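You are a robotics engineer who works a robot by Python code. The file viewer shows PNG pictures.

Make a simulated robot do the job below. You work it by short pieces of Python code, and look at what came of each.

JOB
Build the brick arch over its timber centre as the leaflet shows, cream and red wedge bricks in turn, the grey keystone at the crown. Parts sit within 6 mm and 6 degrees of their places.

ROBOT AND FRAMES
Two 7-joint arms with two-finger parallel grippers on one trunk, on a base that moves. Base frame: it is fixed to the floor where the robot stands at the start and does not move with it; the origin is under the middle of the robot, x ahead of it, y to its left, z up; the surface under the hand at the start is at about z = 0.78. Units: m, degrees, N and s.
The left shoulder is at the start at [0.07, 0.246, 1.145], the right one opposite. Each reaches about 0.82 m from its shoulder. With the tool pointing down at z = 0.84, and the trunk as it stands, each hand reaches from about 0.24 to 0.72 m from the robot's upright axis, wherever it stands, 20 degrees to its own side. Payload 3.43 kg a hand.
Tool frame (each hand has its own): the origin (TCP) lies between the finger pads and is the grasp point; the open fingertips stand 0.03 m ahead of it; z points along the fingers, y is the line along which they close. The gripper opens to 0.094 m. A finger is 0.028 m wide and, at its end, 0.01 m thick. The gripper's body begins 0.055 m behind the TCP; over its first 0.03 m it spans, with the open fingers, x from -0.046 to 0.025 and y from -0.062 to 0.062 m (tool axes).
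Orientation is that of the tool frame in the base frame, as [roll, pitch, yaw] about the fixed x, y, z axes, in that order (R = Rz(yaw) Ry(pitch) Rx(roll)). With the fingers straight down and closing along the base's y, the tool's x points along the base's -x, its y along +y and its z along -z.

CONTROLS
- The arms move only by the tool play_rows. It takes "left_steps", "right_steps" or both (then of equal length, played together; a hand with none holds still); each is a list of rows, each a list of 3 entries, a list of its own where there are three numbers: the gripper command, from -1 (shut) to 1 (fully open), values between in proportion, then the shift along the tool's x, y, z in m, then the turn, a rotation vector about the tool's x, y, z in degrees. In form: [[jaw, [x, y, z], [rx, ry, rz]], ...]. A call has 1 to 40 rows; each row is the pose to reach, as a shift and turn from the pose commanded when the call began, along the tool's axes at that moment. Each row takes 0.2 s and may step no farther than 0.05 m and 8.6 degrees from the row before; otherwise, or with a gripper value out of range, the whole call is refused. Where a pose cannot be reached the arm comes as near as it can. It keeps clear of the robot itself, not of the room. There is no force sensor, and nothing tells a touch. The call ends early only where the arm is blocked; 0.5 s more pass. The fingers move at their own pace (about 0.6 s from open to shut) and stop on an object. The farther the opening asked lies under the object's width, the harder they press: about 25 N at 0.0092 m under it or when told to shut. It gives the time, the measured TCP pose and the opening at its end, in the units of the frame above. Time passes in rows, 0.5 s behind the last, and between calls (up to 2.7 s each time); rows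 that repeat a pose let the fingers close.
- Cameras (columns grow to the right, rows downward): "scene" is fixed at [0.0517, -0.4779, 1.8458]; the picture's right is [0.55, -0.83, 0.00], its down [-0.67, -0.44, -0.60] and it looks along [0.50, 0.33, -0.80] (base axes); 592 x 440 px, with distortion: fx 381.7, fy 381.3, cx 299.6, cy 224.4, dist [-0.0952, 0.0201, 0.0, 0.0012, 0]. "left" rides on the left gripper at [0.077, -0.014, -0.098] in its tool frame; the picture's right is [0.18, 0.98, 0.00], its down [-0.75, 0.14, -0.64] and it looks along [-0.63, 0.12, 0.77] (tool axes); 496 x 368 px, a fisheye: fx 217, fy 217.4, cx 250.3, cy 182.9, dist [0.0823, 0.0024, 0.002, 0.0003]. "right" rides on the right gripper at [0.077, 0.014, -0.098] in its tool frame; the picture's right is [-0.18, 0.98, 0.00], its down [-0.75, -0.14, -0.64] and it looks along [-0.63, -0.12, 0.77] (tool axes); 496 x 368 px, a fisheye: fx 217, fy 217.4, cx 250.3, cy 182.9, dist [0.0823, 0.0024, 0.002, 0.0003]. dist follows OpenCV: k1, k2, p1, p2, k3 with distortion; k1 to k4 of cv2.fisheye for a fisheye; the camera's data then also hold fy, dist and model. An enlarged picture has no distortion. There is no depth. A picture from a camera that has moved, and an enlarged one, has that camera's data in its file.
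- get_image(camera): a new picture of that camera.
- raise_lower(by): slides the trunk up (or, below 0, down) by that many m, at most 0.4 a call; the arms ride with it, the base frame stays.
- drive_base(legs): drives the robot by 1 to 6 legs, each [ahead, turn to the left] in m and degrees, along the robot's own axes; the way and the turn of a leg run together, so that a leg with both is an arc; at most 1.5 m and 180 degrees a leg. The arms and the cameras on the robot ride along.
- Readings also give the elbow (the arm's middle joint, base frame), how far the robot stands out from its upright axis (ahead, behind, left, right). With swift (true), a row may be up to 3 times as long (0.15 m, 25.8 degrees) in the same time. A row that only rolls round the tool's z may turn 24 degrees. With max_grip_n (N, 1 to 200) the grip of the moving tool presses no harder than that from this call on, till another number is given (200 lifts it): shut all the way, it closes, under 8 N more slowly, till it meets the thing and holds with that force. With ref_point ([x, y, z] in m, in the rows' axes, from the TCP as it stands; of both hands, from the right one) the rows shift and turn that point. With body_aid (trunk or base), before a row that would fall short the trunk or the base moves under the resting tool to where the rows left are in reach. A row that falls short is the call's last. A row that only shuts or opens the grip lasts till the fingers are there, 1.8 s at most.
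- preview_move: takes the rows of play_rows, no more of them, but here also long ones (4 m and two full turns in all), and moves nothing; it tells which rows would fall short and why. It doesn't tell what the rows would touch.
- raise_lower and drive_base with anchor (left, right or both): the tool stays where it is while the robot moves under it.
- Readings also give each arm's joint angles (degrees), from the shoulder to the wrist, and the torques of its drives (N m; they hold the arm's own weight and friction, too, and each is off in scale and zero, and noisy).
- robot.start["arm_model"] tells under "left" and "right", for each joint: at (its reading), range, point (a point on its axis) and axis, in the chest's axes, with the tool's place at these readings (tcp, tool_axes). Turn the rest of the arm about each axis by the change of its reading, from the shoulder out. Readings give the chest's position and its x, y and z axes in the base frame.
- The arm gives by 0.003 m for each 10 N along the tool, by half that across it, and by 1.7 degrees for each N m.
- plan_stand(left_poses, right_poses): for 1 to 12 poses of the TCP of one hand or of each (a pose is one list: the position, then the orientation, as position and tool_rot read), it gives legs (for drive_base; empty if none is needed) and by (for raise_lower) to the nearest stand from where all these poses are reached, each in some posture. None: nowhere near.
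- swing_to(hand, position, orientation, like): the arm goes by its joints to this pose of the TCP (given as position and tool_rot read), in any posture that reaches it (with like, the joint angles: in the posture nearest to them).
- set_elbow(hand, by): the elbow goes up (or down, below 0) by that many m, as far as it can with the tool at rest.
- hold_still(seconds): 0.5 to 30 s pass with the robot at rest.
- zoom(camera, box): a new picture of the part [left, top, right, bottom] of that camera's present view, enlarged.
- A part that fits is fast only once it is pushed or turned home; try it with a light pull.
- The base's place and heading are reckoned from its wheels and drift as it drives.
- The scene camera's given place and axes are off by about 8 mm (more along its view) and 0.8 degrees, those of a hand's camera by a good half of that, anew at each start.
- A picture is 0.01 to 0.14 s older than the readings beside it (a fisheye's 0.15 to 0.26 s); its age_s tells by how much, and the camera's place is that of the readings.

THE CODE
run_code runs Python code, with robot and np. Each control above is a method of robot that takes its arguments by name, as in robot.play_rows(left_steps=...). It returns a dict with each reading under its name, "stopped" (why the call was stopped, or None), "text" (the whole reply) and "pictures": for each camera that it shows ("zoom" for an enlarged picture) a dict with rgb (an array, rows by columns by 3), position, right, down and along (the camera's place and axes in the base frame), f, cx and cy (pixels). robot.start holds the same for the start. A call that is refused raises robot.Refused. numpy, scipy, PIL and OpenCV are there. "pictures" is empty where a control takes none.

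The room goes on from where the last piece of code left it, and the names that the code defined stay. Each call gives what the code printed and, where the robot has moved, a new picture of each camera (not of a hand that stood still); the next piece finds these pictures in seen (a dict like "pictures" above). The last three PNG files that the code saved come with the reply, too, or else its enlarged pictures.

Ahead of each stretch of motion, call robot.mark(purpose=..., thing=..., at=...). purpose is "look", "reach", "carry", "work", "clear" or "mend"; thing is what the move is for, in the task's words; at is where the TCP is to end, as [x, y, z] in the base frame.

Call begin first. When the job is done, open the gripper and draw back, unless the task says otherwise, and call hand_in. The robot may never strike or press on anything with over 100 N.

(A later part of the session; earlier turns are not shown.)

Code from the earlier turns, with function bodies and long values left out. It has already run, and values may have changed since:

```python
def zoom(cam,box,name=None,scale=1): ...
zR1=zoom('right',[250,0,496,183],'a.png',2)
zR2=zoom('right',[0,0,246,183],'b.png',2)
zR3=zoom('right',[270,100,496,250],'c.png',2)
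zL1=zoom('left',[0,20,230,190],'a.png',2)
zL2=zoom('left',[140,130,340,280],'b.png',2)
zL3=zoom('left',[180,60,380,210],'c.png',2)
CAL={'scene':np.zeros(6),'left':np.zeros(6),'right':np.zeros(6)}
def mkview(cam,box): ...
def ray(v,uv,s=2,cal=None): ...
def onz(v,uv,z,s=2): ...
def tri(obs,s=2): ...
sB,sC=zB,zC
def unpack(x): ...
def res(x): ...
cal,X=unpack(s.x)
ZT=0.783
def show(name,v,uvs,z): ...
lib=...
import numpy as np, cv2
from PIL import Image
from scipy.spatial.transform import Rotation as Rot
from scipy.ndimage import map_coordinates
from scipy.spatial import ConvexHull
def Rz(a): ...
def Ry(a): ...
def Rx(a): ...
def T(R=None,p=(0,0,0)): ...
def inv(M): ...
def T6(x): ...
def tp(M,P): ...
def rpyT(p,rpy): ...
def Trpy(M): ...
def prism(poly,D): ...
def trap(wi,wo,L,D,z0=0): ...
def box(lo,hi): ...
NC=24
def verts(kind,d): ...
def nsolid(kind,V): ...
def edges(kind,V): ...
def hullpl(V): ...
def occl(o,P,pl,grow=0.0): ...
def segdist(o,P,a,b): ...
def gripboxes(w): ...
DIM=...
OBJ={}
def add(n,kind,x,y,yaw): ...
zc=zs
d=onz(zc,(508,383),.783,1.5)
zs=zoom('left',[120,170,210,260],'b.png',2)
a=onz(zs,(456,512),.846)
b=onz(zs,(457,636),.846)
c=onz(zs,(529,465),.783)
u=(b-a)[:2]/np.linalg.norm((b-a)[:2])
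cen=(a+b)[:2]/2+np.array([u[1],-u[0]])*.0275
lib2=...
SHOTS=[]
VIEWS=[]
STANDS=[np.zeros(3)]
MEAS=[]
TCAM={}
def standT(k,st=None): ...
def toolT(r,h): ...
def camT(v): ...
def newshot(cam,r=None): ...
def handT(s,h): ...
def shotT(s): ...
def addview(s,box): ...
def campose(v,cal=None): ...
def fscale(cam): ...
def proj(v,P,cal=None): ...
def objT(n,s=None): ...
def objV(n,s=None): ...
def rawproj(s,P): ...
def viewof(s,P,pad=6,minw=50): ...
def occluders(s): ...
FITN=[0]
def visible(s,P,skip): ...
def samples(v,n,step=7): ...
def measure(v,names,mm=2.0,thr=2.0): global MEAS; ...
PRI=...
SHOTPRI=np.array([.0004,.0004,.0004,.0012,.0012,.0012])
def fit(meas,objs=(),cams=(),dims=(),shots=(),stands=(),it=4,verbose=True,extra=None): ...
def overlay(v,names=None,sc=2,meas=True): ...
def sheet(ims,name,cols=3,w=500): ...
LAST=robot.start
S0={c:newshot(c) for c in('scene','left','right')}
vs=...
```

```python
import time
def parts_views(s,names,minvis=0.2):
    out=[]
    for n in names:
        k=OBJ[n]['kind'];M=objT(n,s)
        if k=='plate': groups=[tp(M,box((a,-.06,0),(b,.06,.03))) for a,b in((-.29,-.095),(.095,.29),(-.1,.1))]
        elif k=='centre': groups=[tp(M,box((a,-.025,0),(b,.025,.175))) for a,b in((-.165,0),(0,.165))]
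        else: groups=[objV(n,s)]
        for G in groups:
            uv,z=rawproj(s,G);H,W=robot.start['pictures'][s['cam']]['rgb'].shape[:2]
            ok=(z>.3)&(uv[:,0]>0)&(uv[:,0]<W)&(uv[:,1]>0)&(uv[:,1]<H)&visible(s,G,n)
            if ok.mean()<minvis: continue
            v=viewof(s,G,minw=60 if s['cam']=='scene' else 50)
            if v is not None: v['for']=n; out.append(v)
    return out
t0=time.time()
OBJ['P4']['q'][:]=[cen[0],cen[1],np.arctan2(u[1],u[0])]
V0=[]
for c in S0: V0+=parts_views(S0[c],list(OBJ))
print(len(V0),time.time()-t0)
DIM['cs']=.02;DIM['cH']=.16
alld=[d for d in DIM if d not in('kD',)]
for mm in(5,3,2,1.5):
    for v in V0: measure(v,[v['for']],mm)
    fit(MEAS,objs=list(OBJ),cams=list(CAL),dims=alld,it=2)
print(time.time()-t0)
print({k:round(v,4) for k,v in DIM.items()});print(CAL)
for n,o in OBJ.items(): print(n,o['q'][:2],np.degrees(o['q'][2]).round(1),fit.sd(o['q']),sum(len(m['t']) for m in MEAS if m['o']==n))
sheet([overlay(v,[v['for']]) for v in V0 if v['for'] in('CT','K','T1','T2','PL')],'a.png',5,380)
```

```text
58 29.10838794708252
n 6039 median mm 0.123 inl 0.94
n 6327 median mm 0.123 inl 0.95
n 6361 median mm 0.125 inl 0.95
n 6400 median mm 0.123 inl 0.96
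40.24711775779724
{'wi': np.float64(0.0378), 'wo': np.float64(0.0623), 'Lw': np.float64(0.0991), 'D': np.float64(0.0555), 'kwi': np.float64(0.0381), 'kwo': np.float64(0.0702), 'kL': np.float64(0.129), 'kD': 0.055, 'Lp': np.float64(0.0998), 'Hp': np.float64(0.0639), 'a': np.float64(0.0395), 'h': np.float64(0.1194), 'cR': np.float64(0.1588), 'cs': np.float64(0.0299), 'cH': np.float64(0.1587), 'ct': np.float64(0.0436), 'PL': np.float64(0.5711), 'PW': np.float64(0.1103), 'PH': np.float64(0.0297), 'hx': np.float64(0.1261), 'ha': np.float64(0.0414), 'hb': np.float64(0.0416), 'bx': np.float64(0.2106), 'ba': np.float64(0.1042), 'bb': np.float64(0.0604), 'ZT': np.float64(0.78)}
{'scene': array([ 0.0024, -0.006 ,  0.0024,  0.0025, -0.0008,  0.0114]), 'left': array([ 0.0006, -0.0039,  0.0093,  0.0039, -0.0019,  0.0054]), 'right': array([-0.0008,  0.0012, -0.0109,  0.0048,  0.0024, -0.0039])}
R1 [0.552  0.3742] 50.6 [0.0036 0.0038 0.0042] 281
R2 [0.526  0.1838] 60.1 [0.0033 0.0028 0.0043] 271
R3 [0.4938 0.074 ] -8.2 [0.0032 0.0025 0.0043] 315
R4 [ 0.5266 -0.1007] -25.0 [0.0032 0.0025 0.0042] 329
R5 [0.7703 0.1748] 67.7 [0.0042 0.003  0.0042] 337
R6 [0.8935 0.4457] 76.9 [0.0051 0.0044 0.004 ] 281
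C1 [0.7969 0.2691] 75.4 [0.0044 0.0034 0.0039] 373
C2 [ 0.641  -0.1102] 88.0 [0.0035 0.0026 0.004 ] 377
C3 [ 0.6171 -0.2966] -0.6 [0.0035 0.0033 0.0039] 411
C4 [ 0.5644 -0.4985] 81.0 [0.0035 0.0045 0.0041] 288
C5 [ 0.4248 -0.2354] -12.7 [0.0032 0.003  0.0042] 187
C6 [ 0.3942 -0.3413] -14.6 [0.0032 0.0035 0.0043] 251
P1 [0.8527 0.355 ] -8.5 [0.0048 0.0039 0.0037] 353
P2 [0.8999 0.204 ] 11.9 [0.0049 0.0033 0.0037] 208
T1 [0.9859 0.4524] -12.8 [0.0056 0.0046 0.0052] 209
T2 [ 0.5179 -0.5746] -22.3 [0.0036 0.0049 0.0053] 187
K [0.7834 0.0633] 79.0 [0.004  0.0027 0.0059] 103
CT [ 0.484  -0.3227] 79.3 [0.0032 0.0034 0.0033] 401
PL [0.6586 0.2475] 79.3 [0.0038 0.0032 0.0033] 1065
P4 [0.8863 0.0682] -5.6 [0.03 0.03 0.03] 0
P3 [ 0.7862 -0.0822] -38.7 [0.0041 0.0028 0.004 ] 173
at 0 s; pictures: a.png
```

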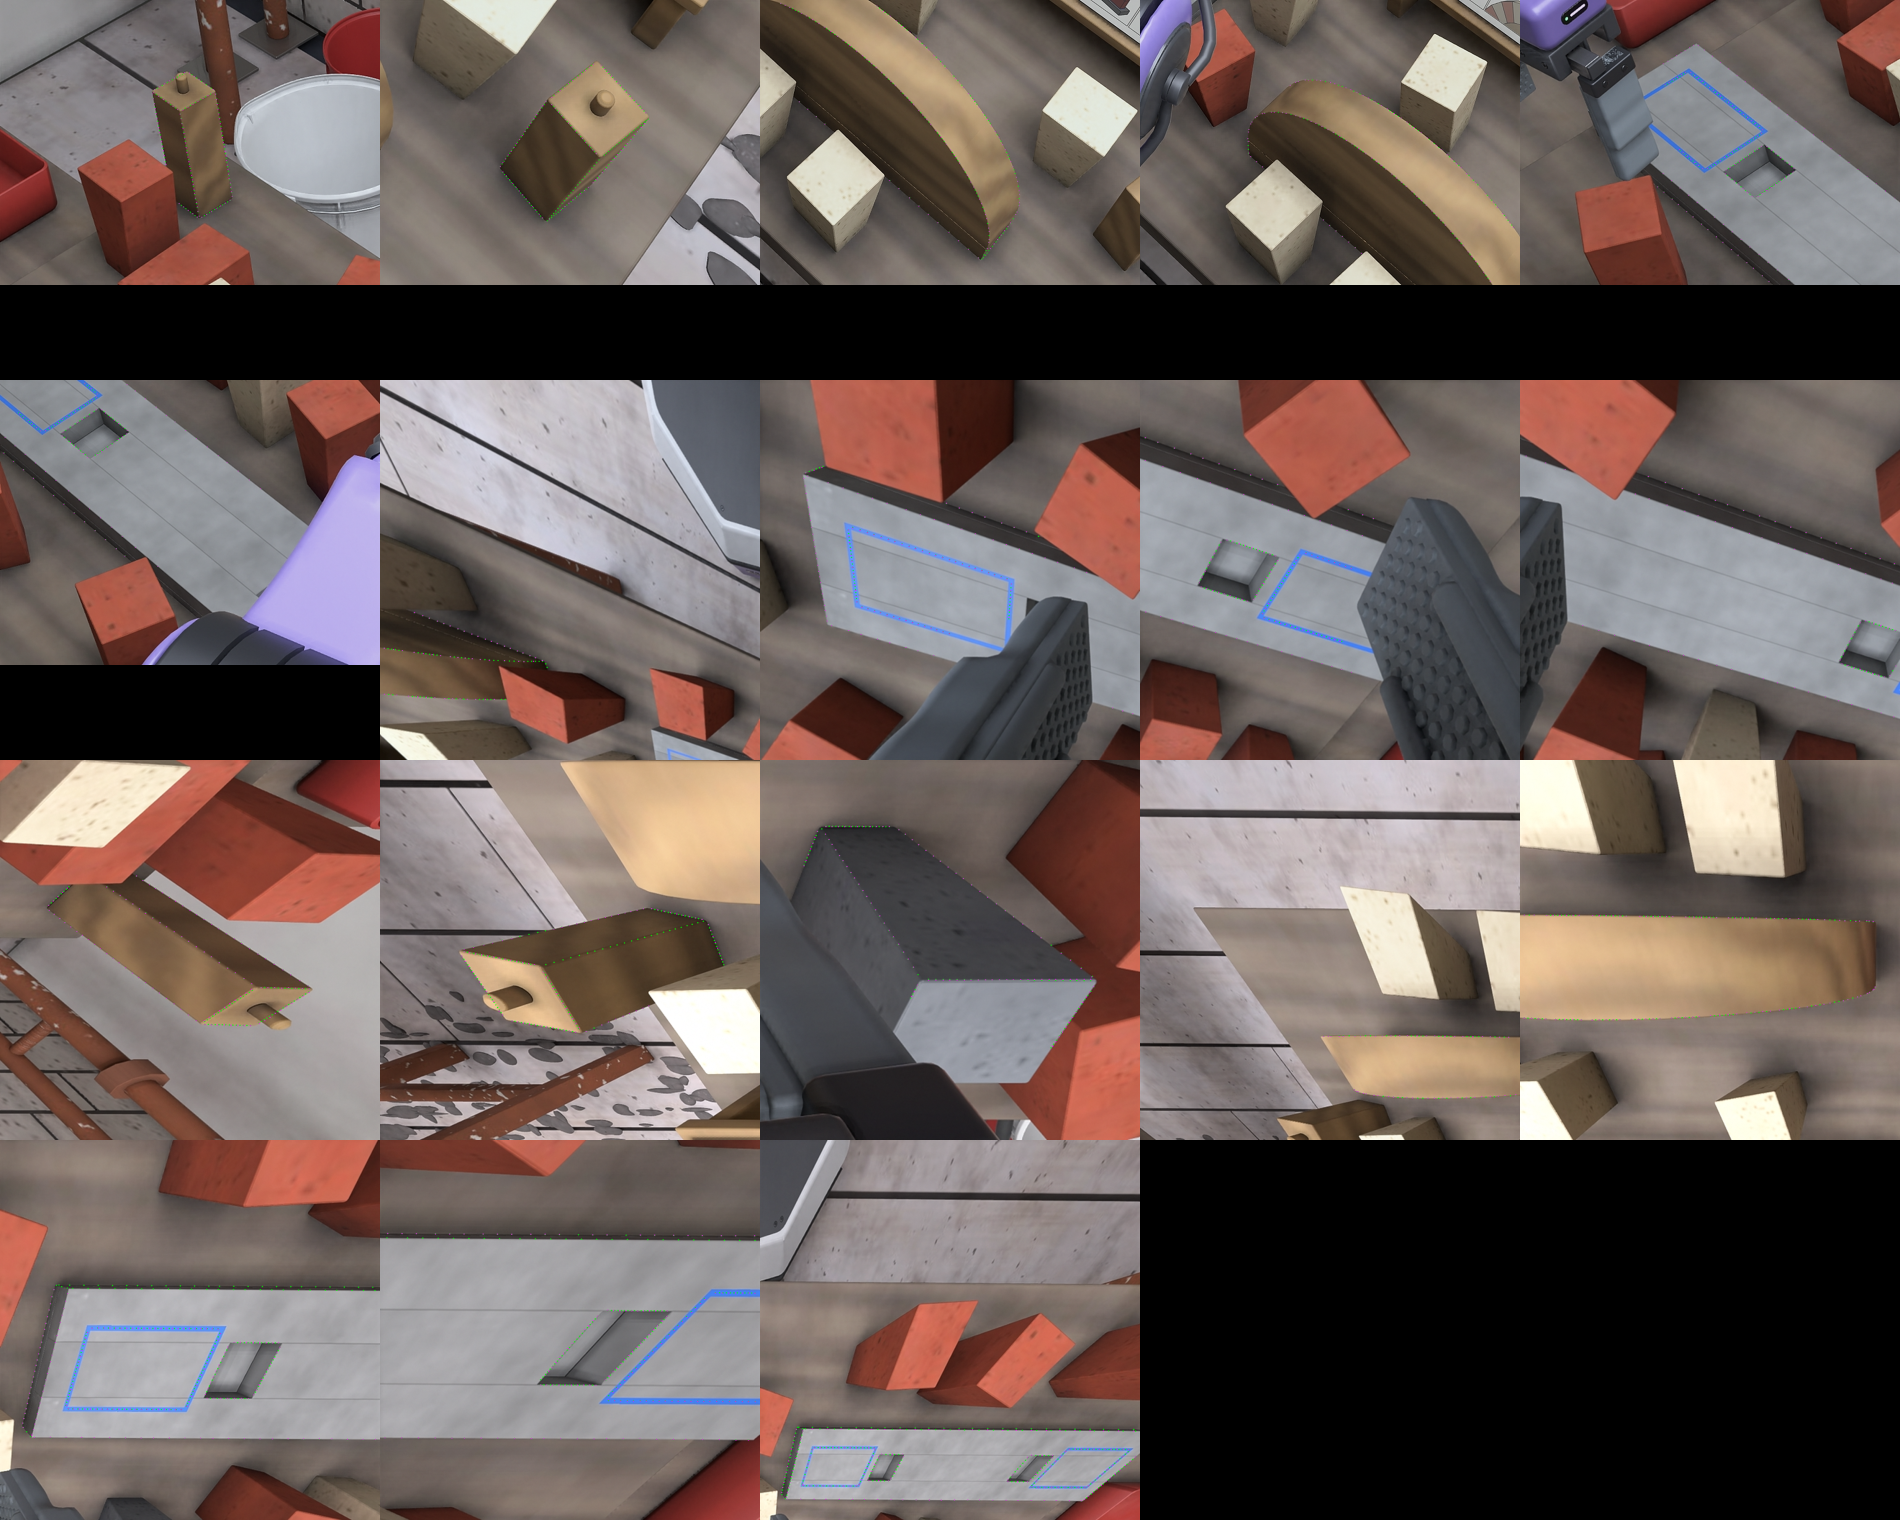

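```python
for v in (sB,sC,zR1,zR2,zR3,zL1,zL2,zL3,zs,zc): v['shot']=S0[v['cam']]['id']
def AT():  # arch frame: x=u away from robot, y=w to the left, origin plate centre at z=0
    q=OBJ['PL']['q']; return T(Rz(np.degrees(q[2])-90),(q[0],q[1],0))
A=AT(); toA=lambda P: tp(inv(AT()),P)
print('base screws',tri([(zR1,(154,192)),(zL1,(845,313))]),tri([(zR1,(24,230)),(zL1,(720,270))]))
print('base low nose',tri([(zR1,(173,312)),(zL1,(888,412))]))
zb=tri([(zR1,(173,312)),(zL1,(888,412))])[0][2]
print([onz(zL1,uv,zb) for uv in [(888,412),(735,378),(595,165),(990,290)]],[onz(zR1,uv,zb) for uv in [(306,65),(322,20)]],[onz(zR2,uv,zb) for uv in [(870,212),(845,125)]])
print('floor-level purple',[onz(zL1,uv,0.05) for uv in [(897,440),(762,410)]])
print('trestle feet (A frame)',[toA(onz(zL3,uv,0)) for uv in [(661,113),(640,150),(540,180)]],toA(onz(zL1,(510,450),0)),toA(onz(zL1,(503,418),0)))
v1=addview(S0['scene'],[100,180,300,330]);v2=addview(S0['scene'],[0,160,400,440]);v3=addview(S0['scene'],[300,130,540,350])
for v,n in((v1,'a'),(v2,'b'),(v3,'c')): Image.fromarray(cv2.resize(v['rgb'],None,fx=2,fy=2,interpolation=cv2.INTER_CUBIC)).save(n+'.png')
```

```text
base screws (array([0.181 , 0.0646, 0.2444]), array([0.0009, 0.0009])) (array([ 0.1789, -0.0796,  0.249 ]), array([0.0005, 0.0005]))
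base low nose (array([0.2397, 0.1106, 0.1621]), array([0.0031, 0.0031]))
[array([0.2366, 0.11  , 0.1621]), array([ 0.2445, -0.1046,  0.1621]), array([ 0.1099, -0.245 ,  0.1621]), array([0.1092, 0.2349, 0.1621])] [array([0.1071, 0.2453, 0.1621]), array([0.0855, 0.2565, 0.1621])] [array([ 0.1054, -0.2429,  0.1621]), array([ 0.0492, -0.2523,  0.1621])]
floor-level purple [array([0.2443, 0.1102, 0.05  ]), array([ 0.2515, -0.1063,  0.05  ])]
trestle feet (A frame) [array([-0.2702,  0.3393,  0.    ]), array([-0.2333,  0.3371,  0.    ]), array([-0.1689,  0.2485,  0.    ])] [-0.1335 -0.8465  0.    ] [-0.1712 -0.8486  0.    ]
at 0 s; pictures: a.png, b.png, c.png
```

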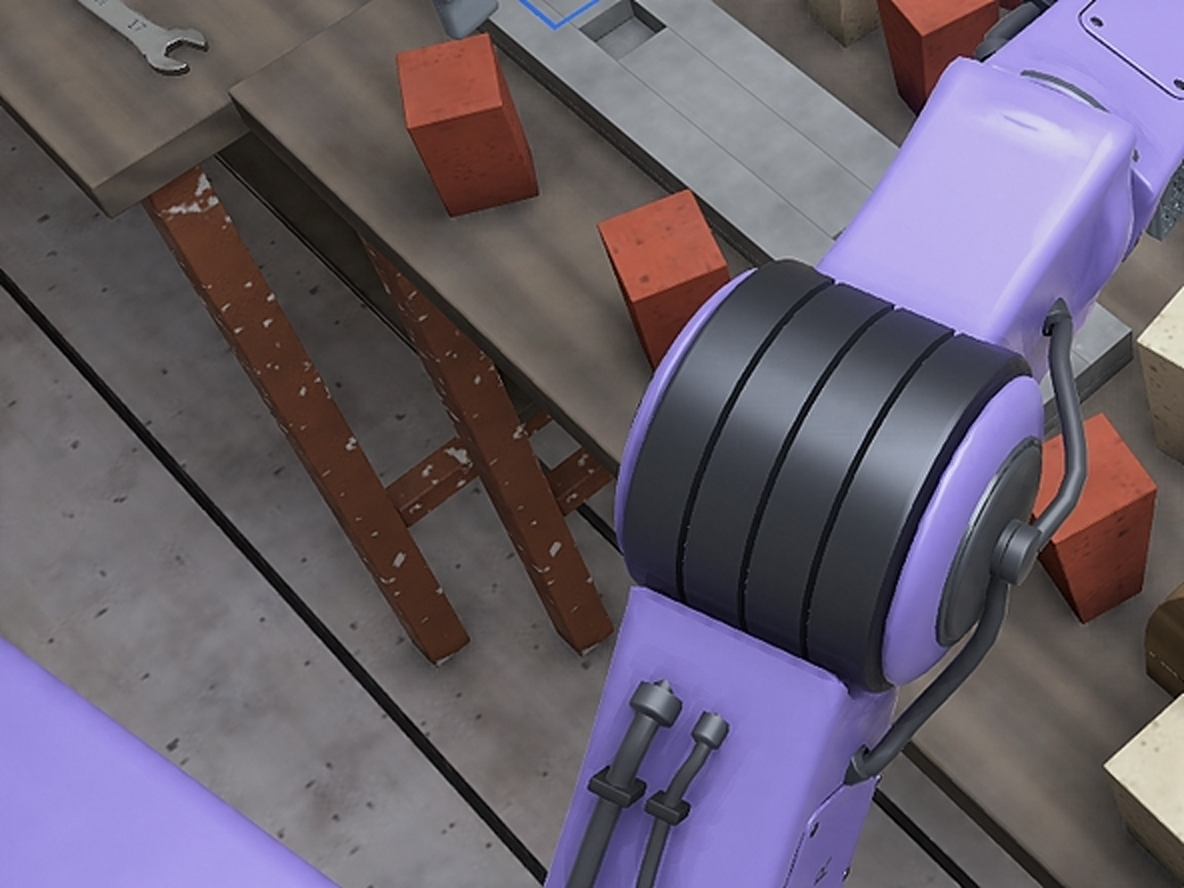

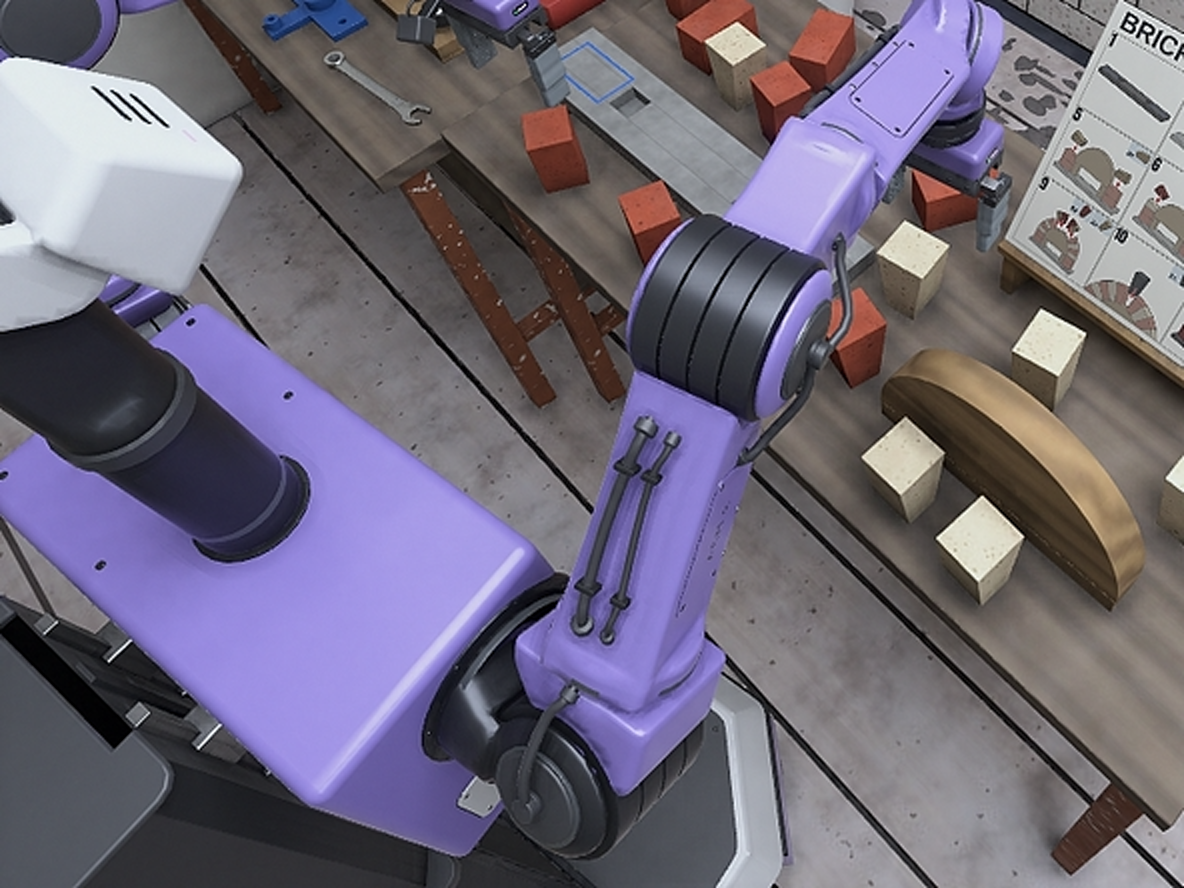

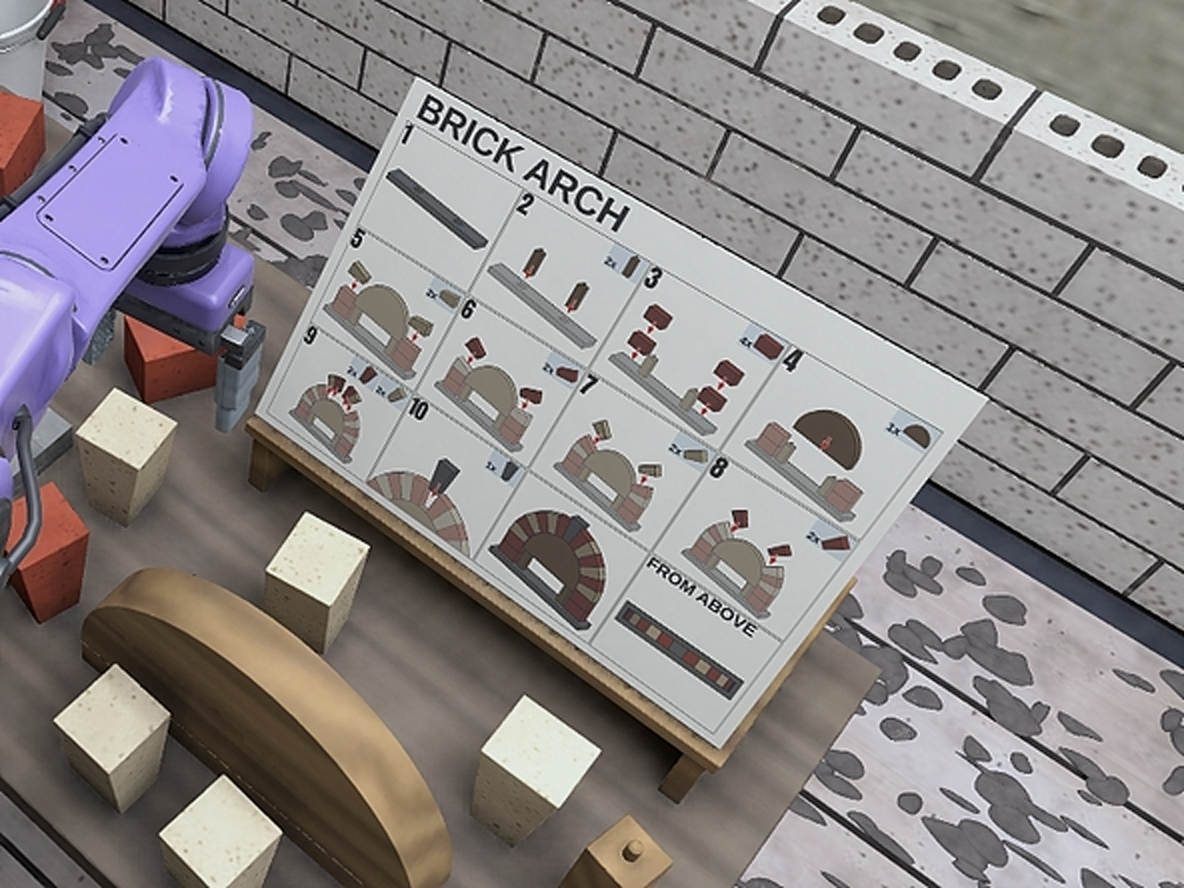

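```python
vl=addview(S0['left'],[40,120,200,260])
TL,e=tri([(v3,(415,77)),(vl,(166,633))]);print('TL',toA(TL),e)
BL,e=tri([(v3,(255,412)),(zL1,(368,923))]);print('BL',toA(BL),e)
print('TR',toA(onz(v3,(988,400),TL[2])),'BR',toA(onz(v3,(722,748),BL[2])))
print('feet',toA(onz(v3,(262,492),.78)),toA(onz(v3,(677,803),.78)),toA(onz(vl,(287,512),.78)))
print('tray',[toA(onz(sB,uv,.78)) for uv in [(128,432),(350,303)]],[toA(onz(sB,uv,.83)) for uv in [(108,372),(335,235),(105,75)]])
print('other table corner',toA(onz(v1,(93,190),.78)))
lib3=r'''
AM=robot.start['arm_model']
def skew(a): return np.array([[0,-a[2],a[1]],[a[2],0,-a[0]],[-a[1],a[0],0]])
ARM={}
for h in AM:
    m=AM[h];ax=np.array(m['axis']);ax/=np.linalg.norm(ax,axis=1)[:,None];R0=np.array(m['tool_axes']).T;U,_,Vt=np.linalg.svd(R0)
    ARM[h]=dict(q0=np.radians(m['at']),ax=ax,pt=np.array(m['point']),T0=T(U@Vt,m['tcp']),lim=np.radians(m['range']),K=[skew(a) for a in ax])
def fk(h,q,full=False):
    a=ARM[h];R=np.eye(3);p=np.zeros(3);AX=np.zeros((7,3));PT=np.zeros((7,3))
    for i in range(7):
        AX[i]=R@a['ax'][i];PT[i]=R@a['pt'][i]+p;d=q[i]-a['q0'][i];K=a['K'][i];Ri=np.eye(3)+np.sin(d)*K+(1-np.cos(d))*K@K
        p=p+R@(a['pt'][i]-Ri@a['pt'][i]);R=R@Ri
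    M=T(R,p)@a['T0']
    return (M,AX,PT) if full else M
def rv(R): return cv2.Rodrigues(R)[0].ravel()
def ik(h,Tc,q,n=60,margin=3,qref=None):
    a=ARM[h];q=q.copy();lo=a['lim'][:,0]+np.radians(margin);hi=a['lim'][:,1]-np.radians(margin)
    for it in range(n):
        M,AX,PT=fk(h,q,True);e=np.r_[Tc[:3,3]-M[:3,3],.2*rv(Tc[:3,:3]@M[:3,:3].T)]
        if np.linalg.norm(e)<1e-4 and (qref is None or it>3): break
        J=np.r_[np.cross(AX,M[:3,3]-PT).T,.2*AX.T];free=np.ones(7,bool)
        for _ in range(3):
            Jf=J*free;Ji=Jf.T@np.linalg.inv(Jf@Jf.T+(1e-5+.02*e@e)*np.eye(6));dq=Ji@e
            if qref is not None and it<4: dq+=.15*(np.eye(7)-Ji@Jf)@((qref-q)*free)
            bad=free&(((q<=lo+1e-6)&(dq<0))|((q>=hi-1e-6)&(dq>0)))
            if not bad.any(): break
            free&=~bad
        dq*=min(1,.3/max(np.abs(dq).max(),1e-9));q=np.clip(q+dq,lo,hi)
    return q,np.linalg.norm(e)
'''
open('lib3.py','w').write(lib3);exec(lib3)
for h in ARM:
    M,AX,PT=fk(h,ARM[h]['q0'],True);print(h,PT,np.linalg.norm(PT[3]-PT[1]),np.linalg.norm(PT[5]-PT[3]))
r=robot.preview_move(left_steps=[[1,[-.15,0,.2],[0,0,90]]]);print(r['text'])
r=robot.preview_move(left_steps=[[1,[-.3,0,.25],[0,0,0]]]);print(r)
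```

```text
TL [ 0.3479 -0.3759  0.9558] [0.0882 0.0882]
BL [ 0.1327 -0.4193  0.877 ] [0.0012 0.0012]
TR [ 0.471  -0.8435  0.9558] BR [ 0.1353 -0.8402  0.877 ]
feet [ 0.1318 -0.4376  0.78  ] [ 0.1325 -0.8395  0.78  ] [ 0.3233 -0.4226  0.78  ]
tray [array([0.0271, 0.3551, 0.78  ]), array([0.1817, 0.3516, 0.78  ])] [array([0.0251, 0.3479, 0.83  ]), array([0.1827, 0.3502, 0.83  ]), array([0.1802, 0.5738, 0.83  ])]
other table corner [-0.3045  0.2857  0.78  ]
left [[0.0698 0.177  0.0001]
 [0.0698 0.2462 0.0001]
 [0.0936 0.2502 0.0835]
 [0.1776 0.2608 0.2701]
 [0.2865 0.2658 0.2487]
 [0.4897 0.2733 0.1469]
 [0.4898 0.2733 0.0919]] 0.2910910510476061 0.3357691171028092
right [[ 0.0698 -0.1771  0.0001]
 [ 0.0698 -0.2463  0.0001]
 [ 0.1197 -0.2448  0.0712]
 [ 0.26   -0.2362  0.2202]
 [ 0.3692 -0.2184  0.2112]
 [ 0.5791 -0.1788  0.1332]
 [ 0.5792 -0.1788  0.0782]] 0.2910705412782269 0.3356911824877144
every row is in reach
{'stopped': None, 'text': 'left hand would fall short: row 1 (row 1: the arm is stretched; short by 0.119 m and 0.0 degrees; no clear posture reaches the last pose from here; it does with the base 0.2 m ahead and 0.0 to the left; with body_aid the robot looks for a place from which the rows are in reach)', 'left hand would fall short': 'row 1 (row 1: the arm is stretched; short by 0.119 m and 0.0 degrees; no clear posture reaches the last pose from here; it does with the base 0.2 m ahead and 0.0 to the left; with body_aid the robot looks for a place from which the rows are in reach)', 'pictures': {}}
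at 0 s; pictures: scene, 084_zoom.png
```

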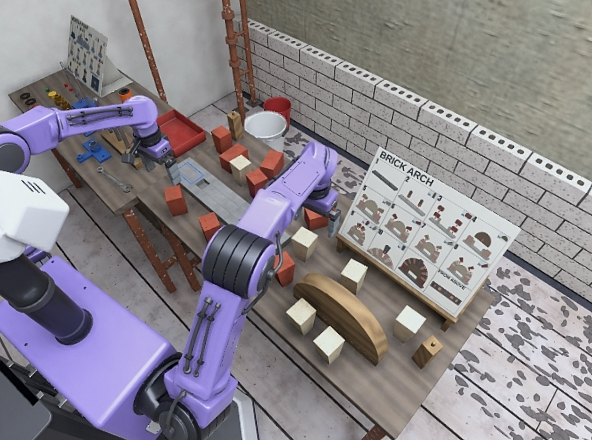

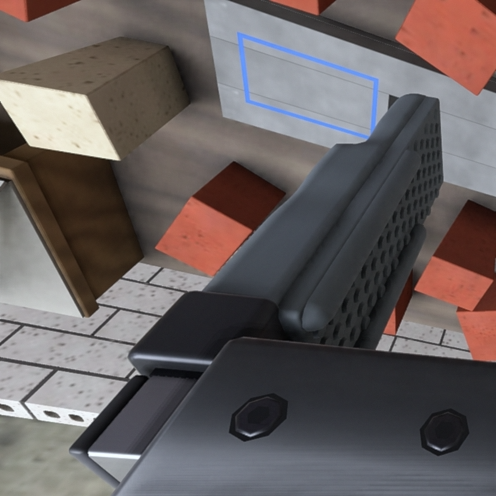

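```python
p,d=ray(v3,(415,77));pa=toA(p);da=inv(A)[:3,:3]@d;print('TL',pa+da*(-.4193-pa[1])/da[1])
p,d=ray(v3,(988,400));pa=toA(p);da=inv(A)[:3,:3]@d;print('TR',pa+da*(-.8402-pa[1])/da[1])
def chestT(r): return T(np.array(r['chest axes']).T,r['chest position'])
def drawbox(im,v,V,col,sc=2):
    uv=(proj(v,V)+.5)*sc-.5;n=len(V)//2
    for i in range(n):
        for a,b in((i,(i+1)%n),(i+n,(i+1)%n+n),(i,i+n)): cv2.line(im,tuple(map(int,uv[a])),tuple(map(int,uv[b])),col,1,cv2.LINE_AA)
def drawsph(im,v,c,r,col,sc=2):
    R,o=campose(v);uv=(proj(v,c)[0]+.5)*sc-.5;cv2.circle(im,tuple(map(int,uv)),int(sc*v['f']*r/((c-o)@R[:,2])),col,1,cv2.LINE_AA)
for h,bx,nm in(('left',[40,80,190,190],'a'),('right',[195,135,355,290],'b')):
    v=addview(S0['scene'],bx);im=cv2.resize(v['rgb'],None,fx=2,fy=2,interpolation=cv2.INTER_CUBIC)
    H=toolT(LAST,h)
    for b in gripboxes(.094): drawbox(im,v,tp(H,b),(0,255,0))
    sg=-1 if h=='left' else 1
    drawbox(im,v,tp(H,box((.06,sg*.014-.03,-.14),(.115,sg*.014+.03,-.08))),(255,255,0))
    M,AX,PT=fk(h,np.radians(LAST[h+'_joint angles']),True);PT=tp(chestT(LAST),PT)
    for c,r_ in((PT[3],.07),(PT[4],.055),((PT[4]+PT[5])/2,.045),(PT[5],.05),(PT[6],.05)): drawsph(im,v,c,r_,(255,0,0))
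    Image.fromarray(im).save(nm+'.png')
```

```text
TL [ 0.2812 -0.4193  1.1381]
TR [ 0.3205 -0.8402  1.1007]
at 0 s; pictures: a.png, b.png
```

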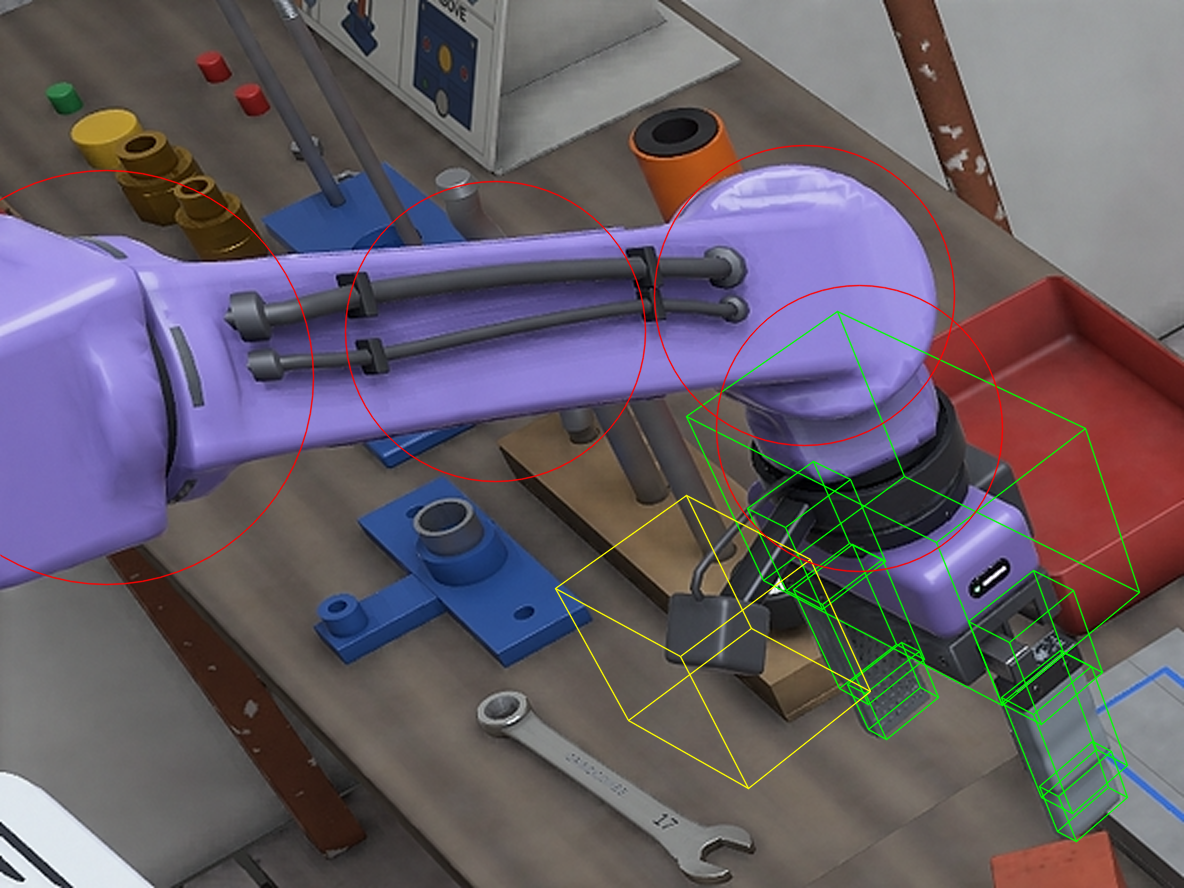

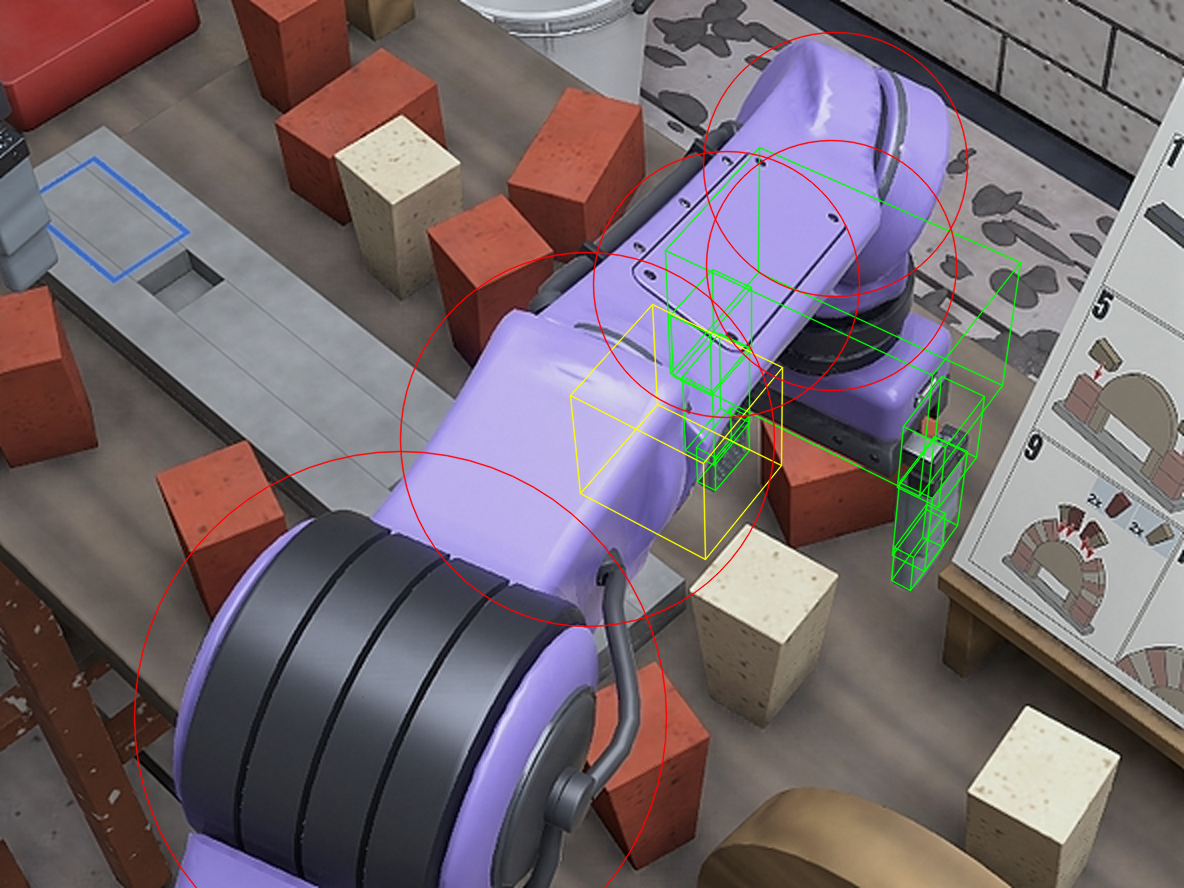

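```python
for h in ARM:
    M,AX,PT=fk(h,np.zeros(7),True);print(h);print(np.c_[AX,PT]);print(M)
va=addview(S0['left'],[380,130,490,280]);vb=addview(S0['scene'],[50,70,170,200])
for v,n in((va,'a'),(vb,'b')): Image.fromarray(cv2.resize(v['rgb'],None,fx=2,fy=2,interpolation=cv2.INTER_CUBIC)).save(n+'.png')
```

```text
left
[[ 0.     -1.      0.      0.0698  0.177   0.0001]
 [ 1.      0.      0.0002  0.0698  0.2462  0.0001]
 [-0.0002  0.0001  1.      0.0698  0.2462 -0.0867]
 [-0.      1.     -0.      0.0402  0.2463 -0.2895]
 [-0.0001 -0.      1.      0.0698  0.2462 -0.3965]
 [-0.     -0.8659  0.5002  0.0698  0.2463 -0.6239]
 [-0.0001  0.      1.      0.0699  0.2463 -0.6789]]
[[-1.     -0.      0.0001  0.0699]
 [-0.      1.     -0.      0.2463]
 [-0.0001 -0.     -1.     -0.8139]
 [ 0.      0.      0.      1.    ]]
right
[[ 0.     -1.      0.      0.0698 -0.1771  0.0001]
 [-1.      0.     -0.0001  0.0698 -0.2463  0.0001]
 [ 0.0001 -0.     -1.      0.0698 -0.2463 -0.0868]
 [-0.0001  1.      0.      0.0401 -0.2464 -0.2895]
 [-0.      0.0001 -1.      0.0697 -0.2463 -0.3964]
 [-0.0001 -0.8659 -0.5002  0.0698 -0.2463 -0.6238]
 [-0.0001 -0.     -1.      0.0698 -0.2463 -0.6788]]
[[-1.      0.0001 -0.0001  0.0698]
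 [ 0.0001  1.      0.     -0.2463]
 [ 0.0001  0.     -1.     -0.8138]
 [ 0.      0.      0.      1.    ]]
at 0 s; pictures: a.png, b.png
```

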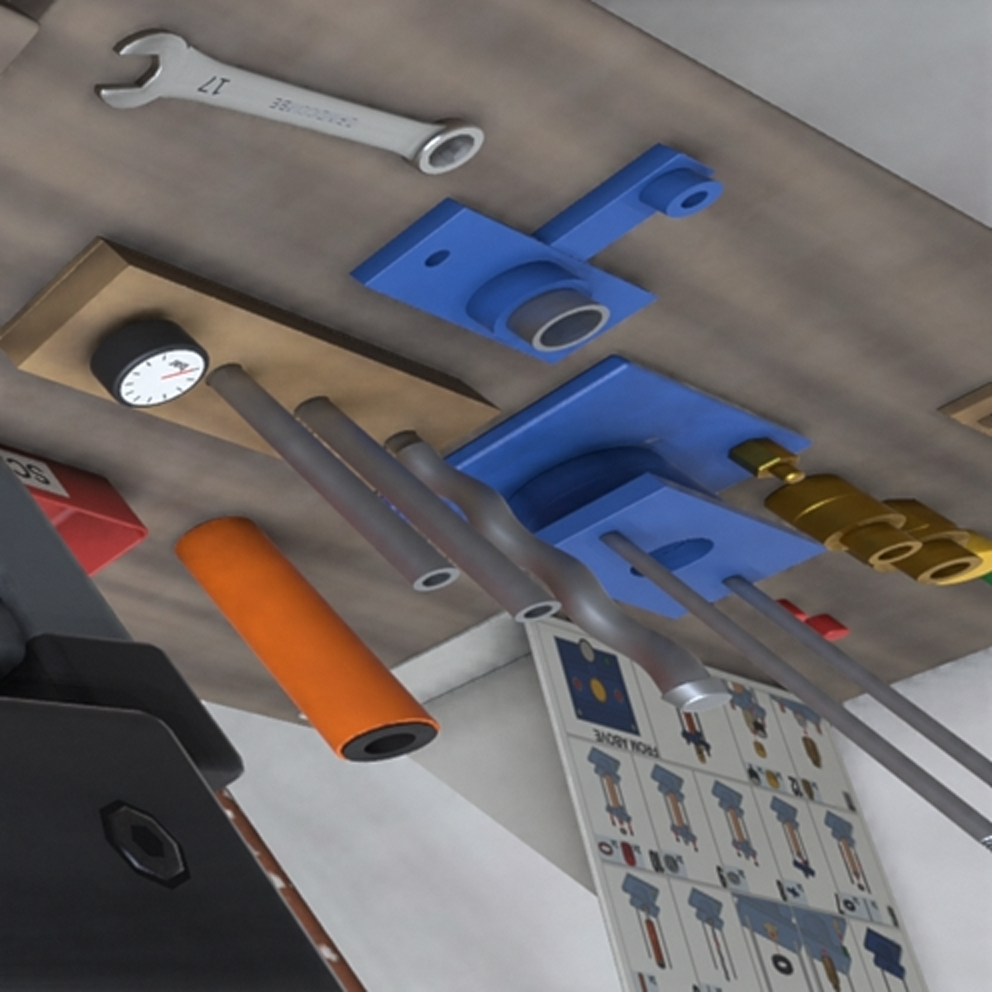

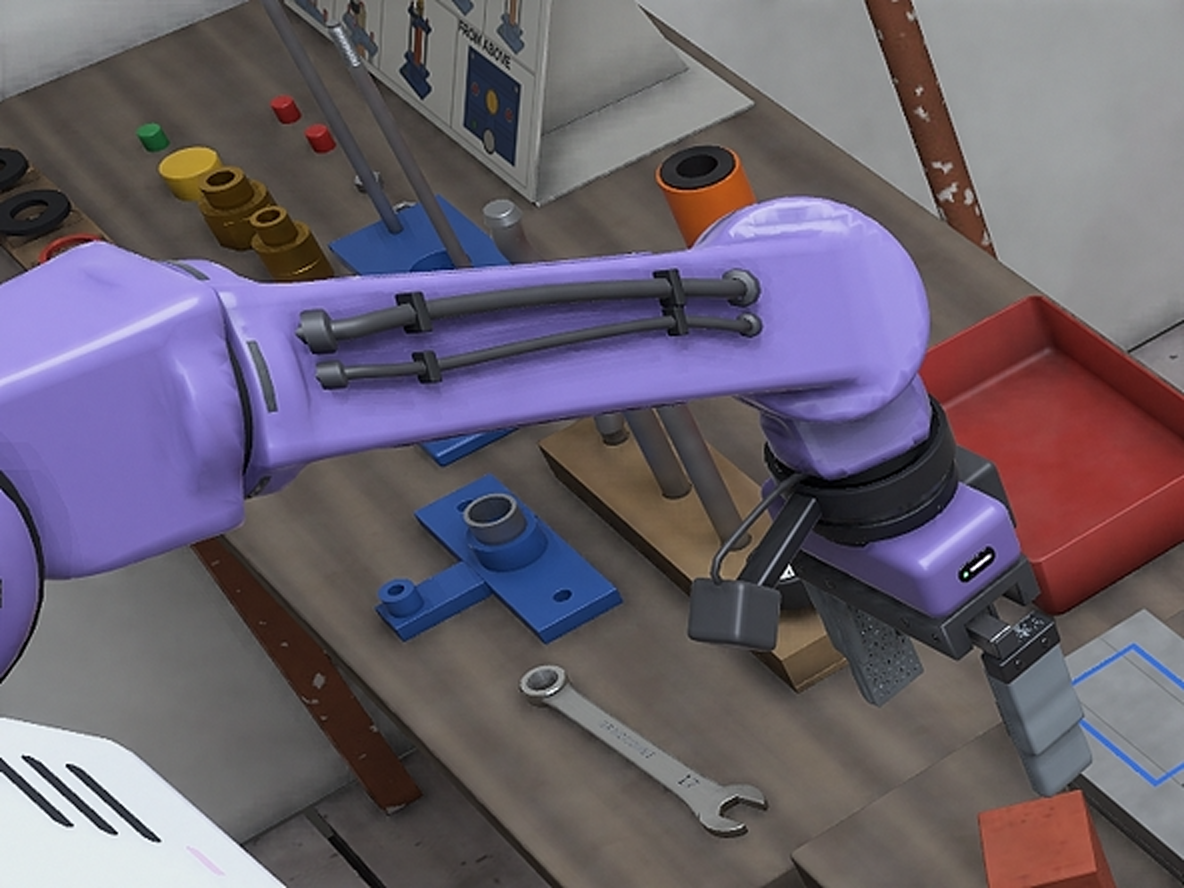

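```python
print('rod1 base',toA(tri([(va,(222,378)),(vb,(738,545))])[0]))
print('rod3 top',toA(tri([(va,(697,695)),(vb,(500,210))])[0]))
print('tube top',toA(tri([(va,(390,742)),(vb,(697,165))])[0]))
b=toA(tri([(va,(222,378)),(vb,(738,545))])[0]);p,d=ray(va,(436,578));pa=toA(p);da=inv(A)[:3,:3]@d;print('rod1 top',pa+da*(b[1]-pa[1])/da[1])
lib4=r'''
Z0={}
for h in ARM:
    M,AX,PT=fk(h,np.zeros(7),True);Z0[h]=dict(M=M,AX=AX,S=PT[1],E=PT[3],W=PT[5])
def rot(a,t):
    K=skew(a);t=np.asarray(t)[...,None,None];return np.eye(3)+np.sin(t)*K+(1-np.cos(t))*(K@K)
def sp1(a,p,q):
    p=p-(p@a)[...,None]*a;q=q-(q@a)[...,None]*a;return np.arctan2(np.cross(p,q)@a,(p*q).sum(-1))
def three(a1,a2,a3,R,br):
    q=R@a3;c=a1@a2;x=q@a1;y=a2@a3;al=(c*y-x)/(c*c-1);be=(c*x-y)/(c*c-1);n=np.cross(a1,a2)
    g2=(1-al**2-be**2-2*al*be*c)/(n@n);z=al[:,None]*a1+be[:,None]*a2+br*np.sqrt(np.maximum(g2,0))[:,None]*n
    t2=sp1(a2,np.broadcast_to(a3,z.shape),z);t1=sp1(a1,z,q);R12=rot(a1,t1)@rot(a2,t2);R3=R12.transpose(0,2,1)@R
    u=np.cross(a3,[1,.1,.2]);t3=sp1(a3,np.broadcast_to(u,z.shape),R3@u);return np.c_[t1,t2,t3],g2>0
def aik(h,Tc,sw,br=None):
    # sw: swivel in rad, 0 = elbow up, + = elbow outward. returns q, margin(deg), elbow, fore point, wrist
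    z=Z0[h];AX=z['AX'];Wp=tp(Tc,[0,0,-.19]);v=Wp-z['S'];d=np.linalg.norm(v)
    if 'tab' not in z:
        t=np.radians(np.linspace(11.2,170,800));z['tab']=(np.linalg.norm(z['E']+rot(AX[3],t*z.setdefault('sg',1))@(z['W']-z['E'])-z['S'],axis=1)[::-1],t[::-1])
    return None
'''
z=Z0=None
M,AX,PT=fk('left',np.zeros(7),True)
for a in (0,5,11,20,60,100,144):
    q=np.zeros(7);q[3]=np.radians(a);m,ax,pt=fk('left',q,True);print(a,pt[5]-pt[1],np.linalg.norm(pt[5]-pt[1]))
```

```text
rod1 base [-0.0887  0.515   0.8159]
rod3 top [-0.0732  0.73    0.9515]
tube top [0.0616 0.7572 0.9075]
rod1 top [-0.0898  0.515   0.9478]
0 [ 0.      0.0001 -0.624 ] 0.6240356910336795
5 [-0.0292  0.0001 -0.6253] 0.6260318108589155
11 [-0.0643  0.0001 -0.6236] 0.626861987191861
20 [-0.1161  0.0001 -0.614 ] 0.6249026113745756
60 [-0.3044  0.0001 -0.4825] 0.5705265641043542
100 [-0.3642  0.0001 -0.2607] 0.447877049603347
144 [-0.2502  0.0001 -0.0364] 0.2528722521282319
at 0 s; pictures: none, as the robot has not moved
```

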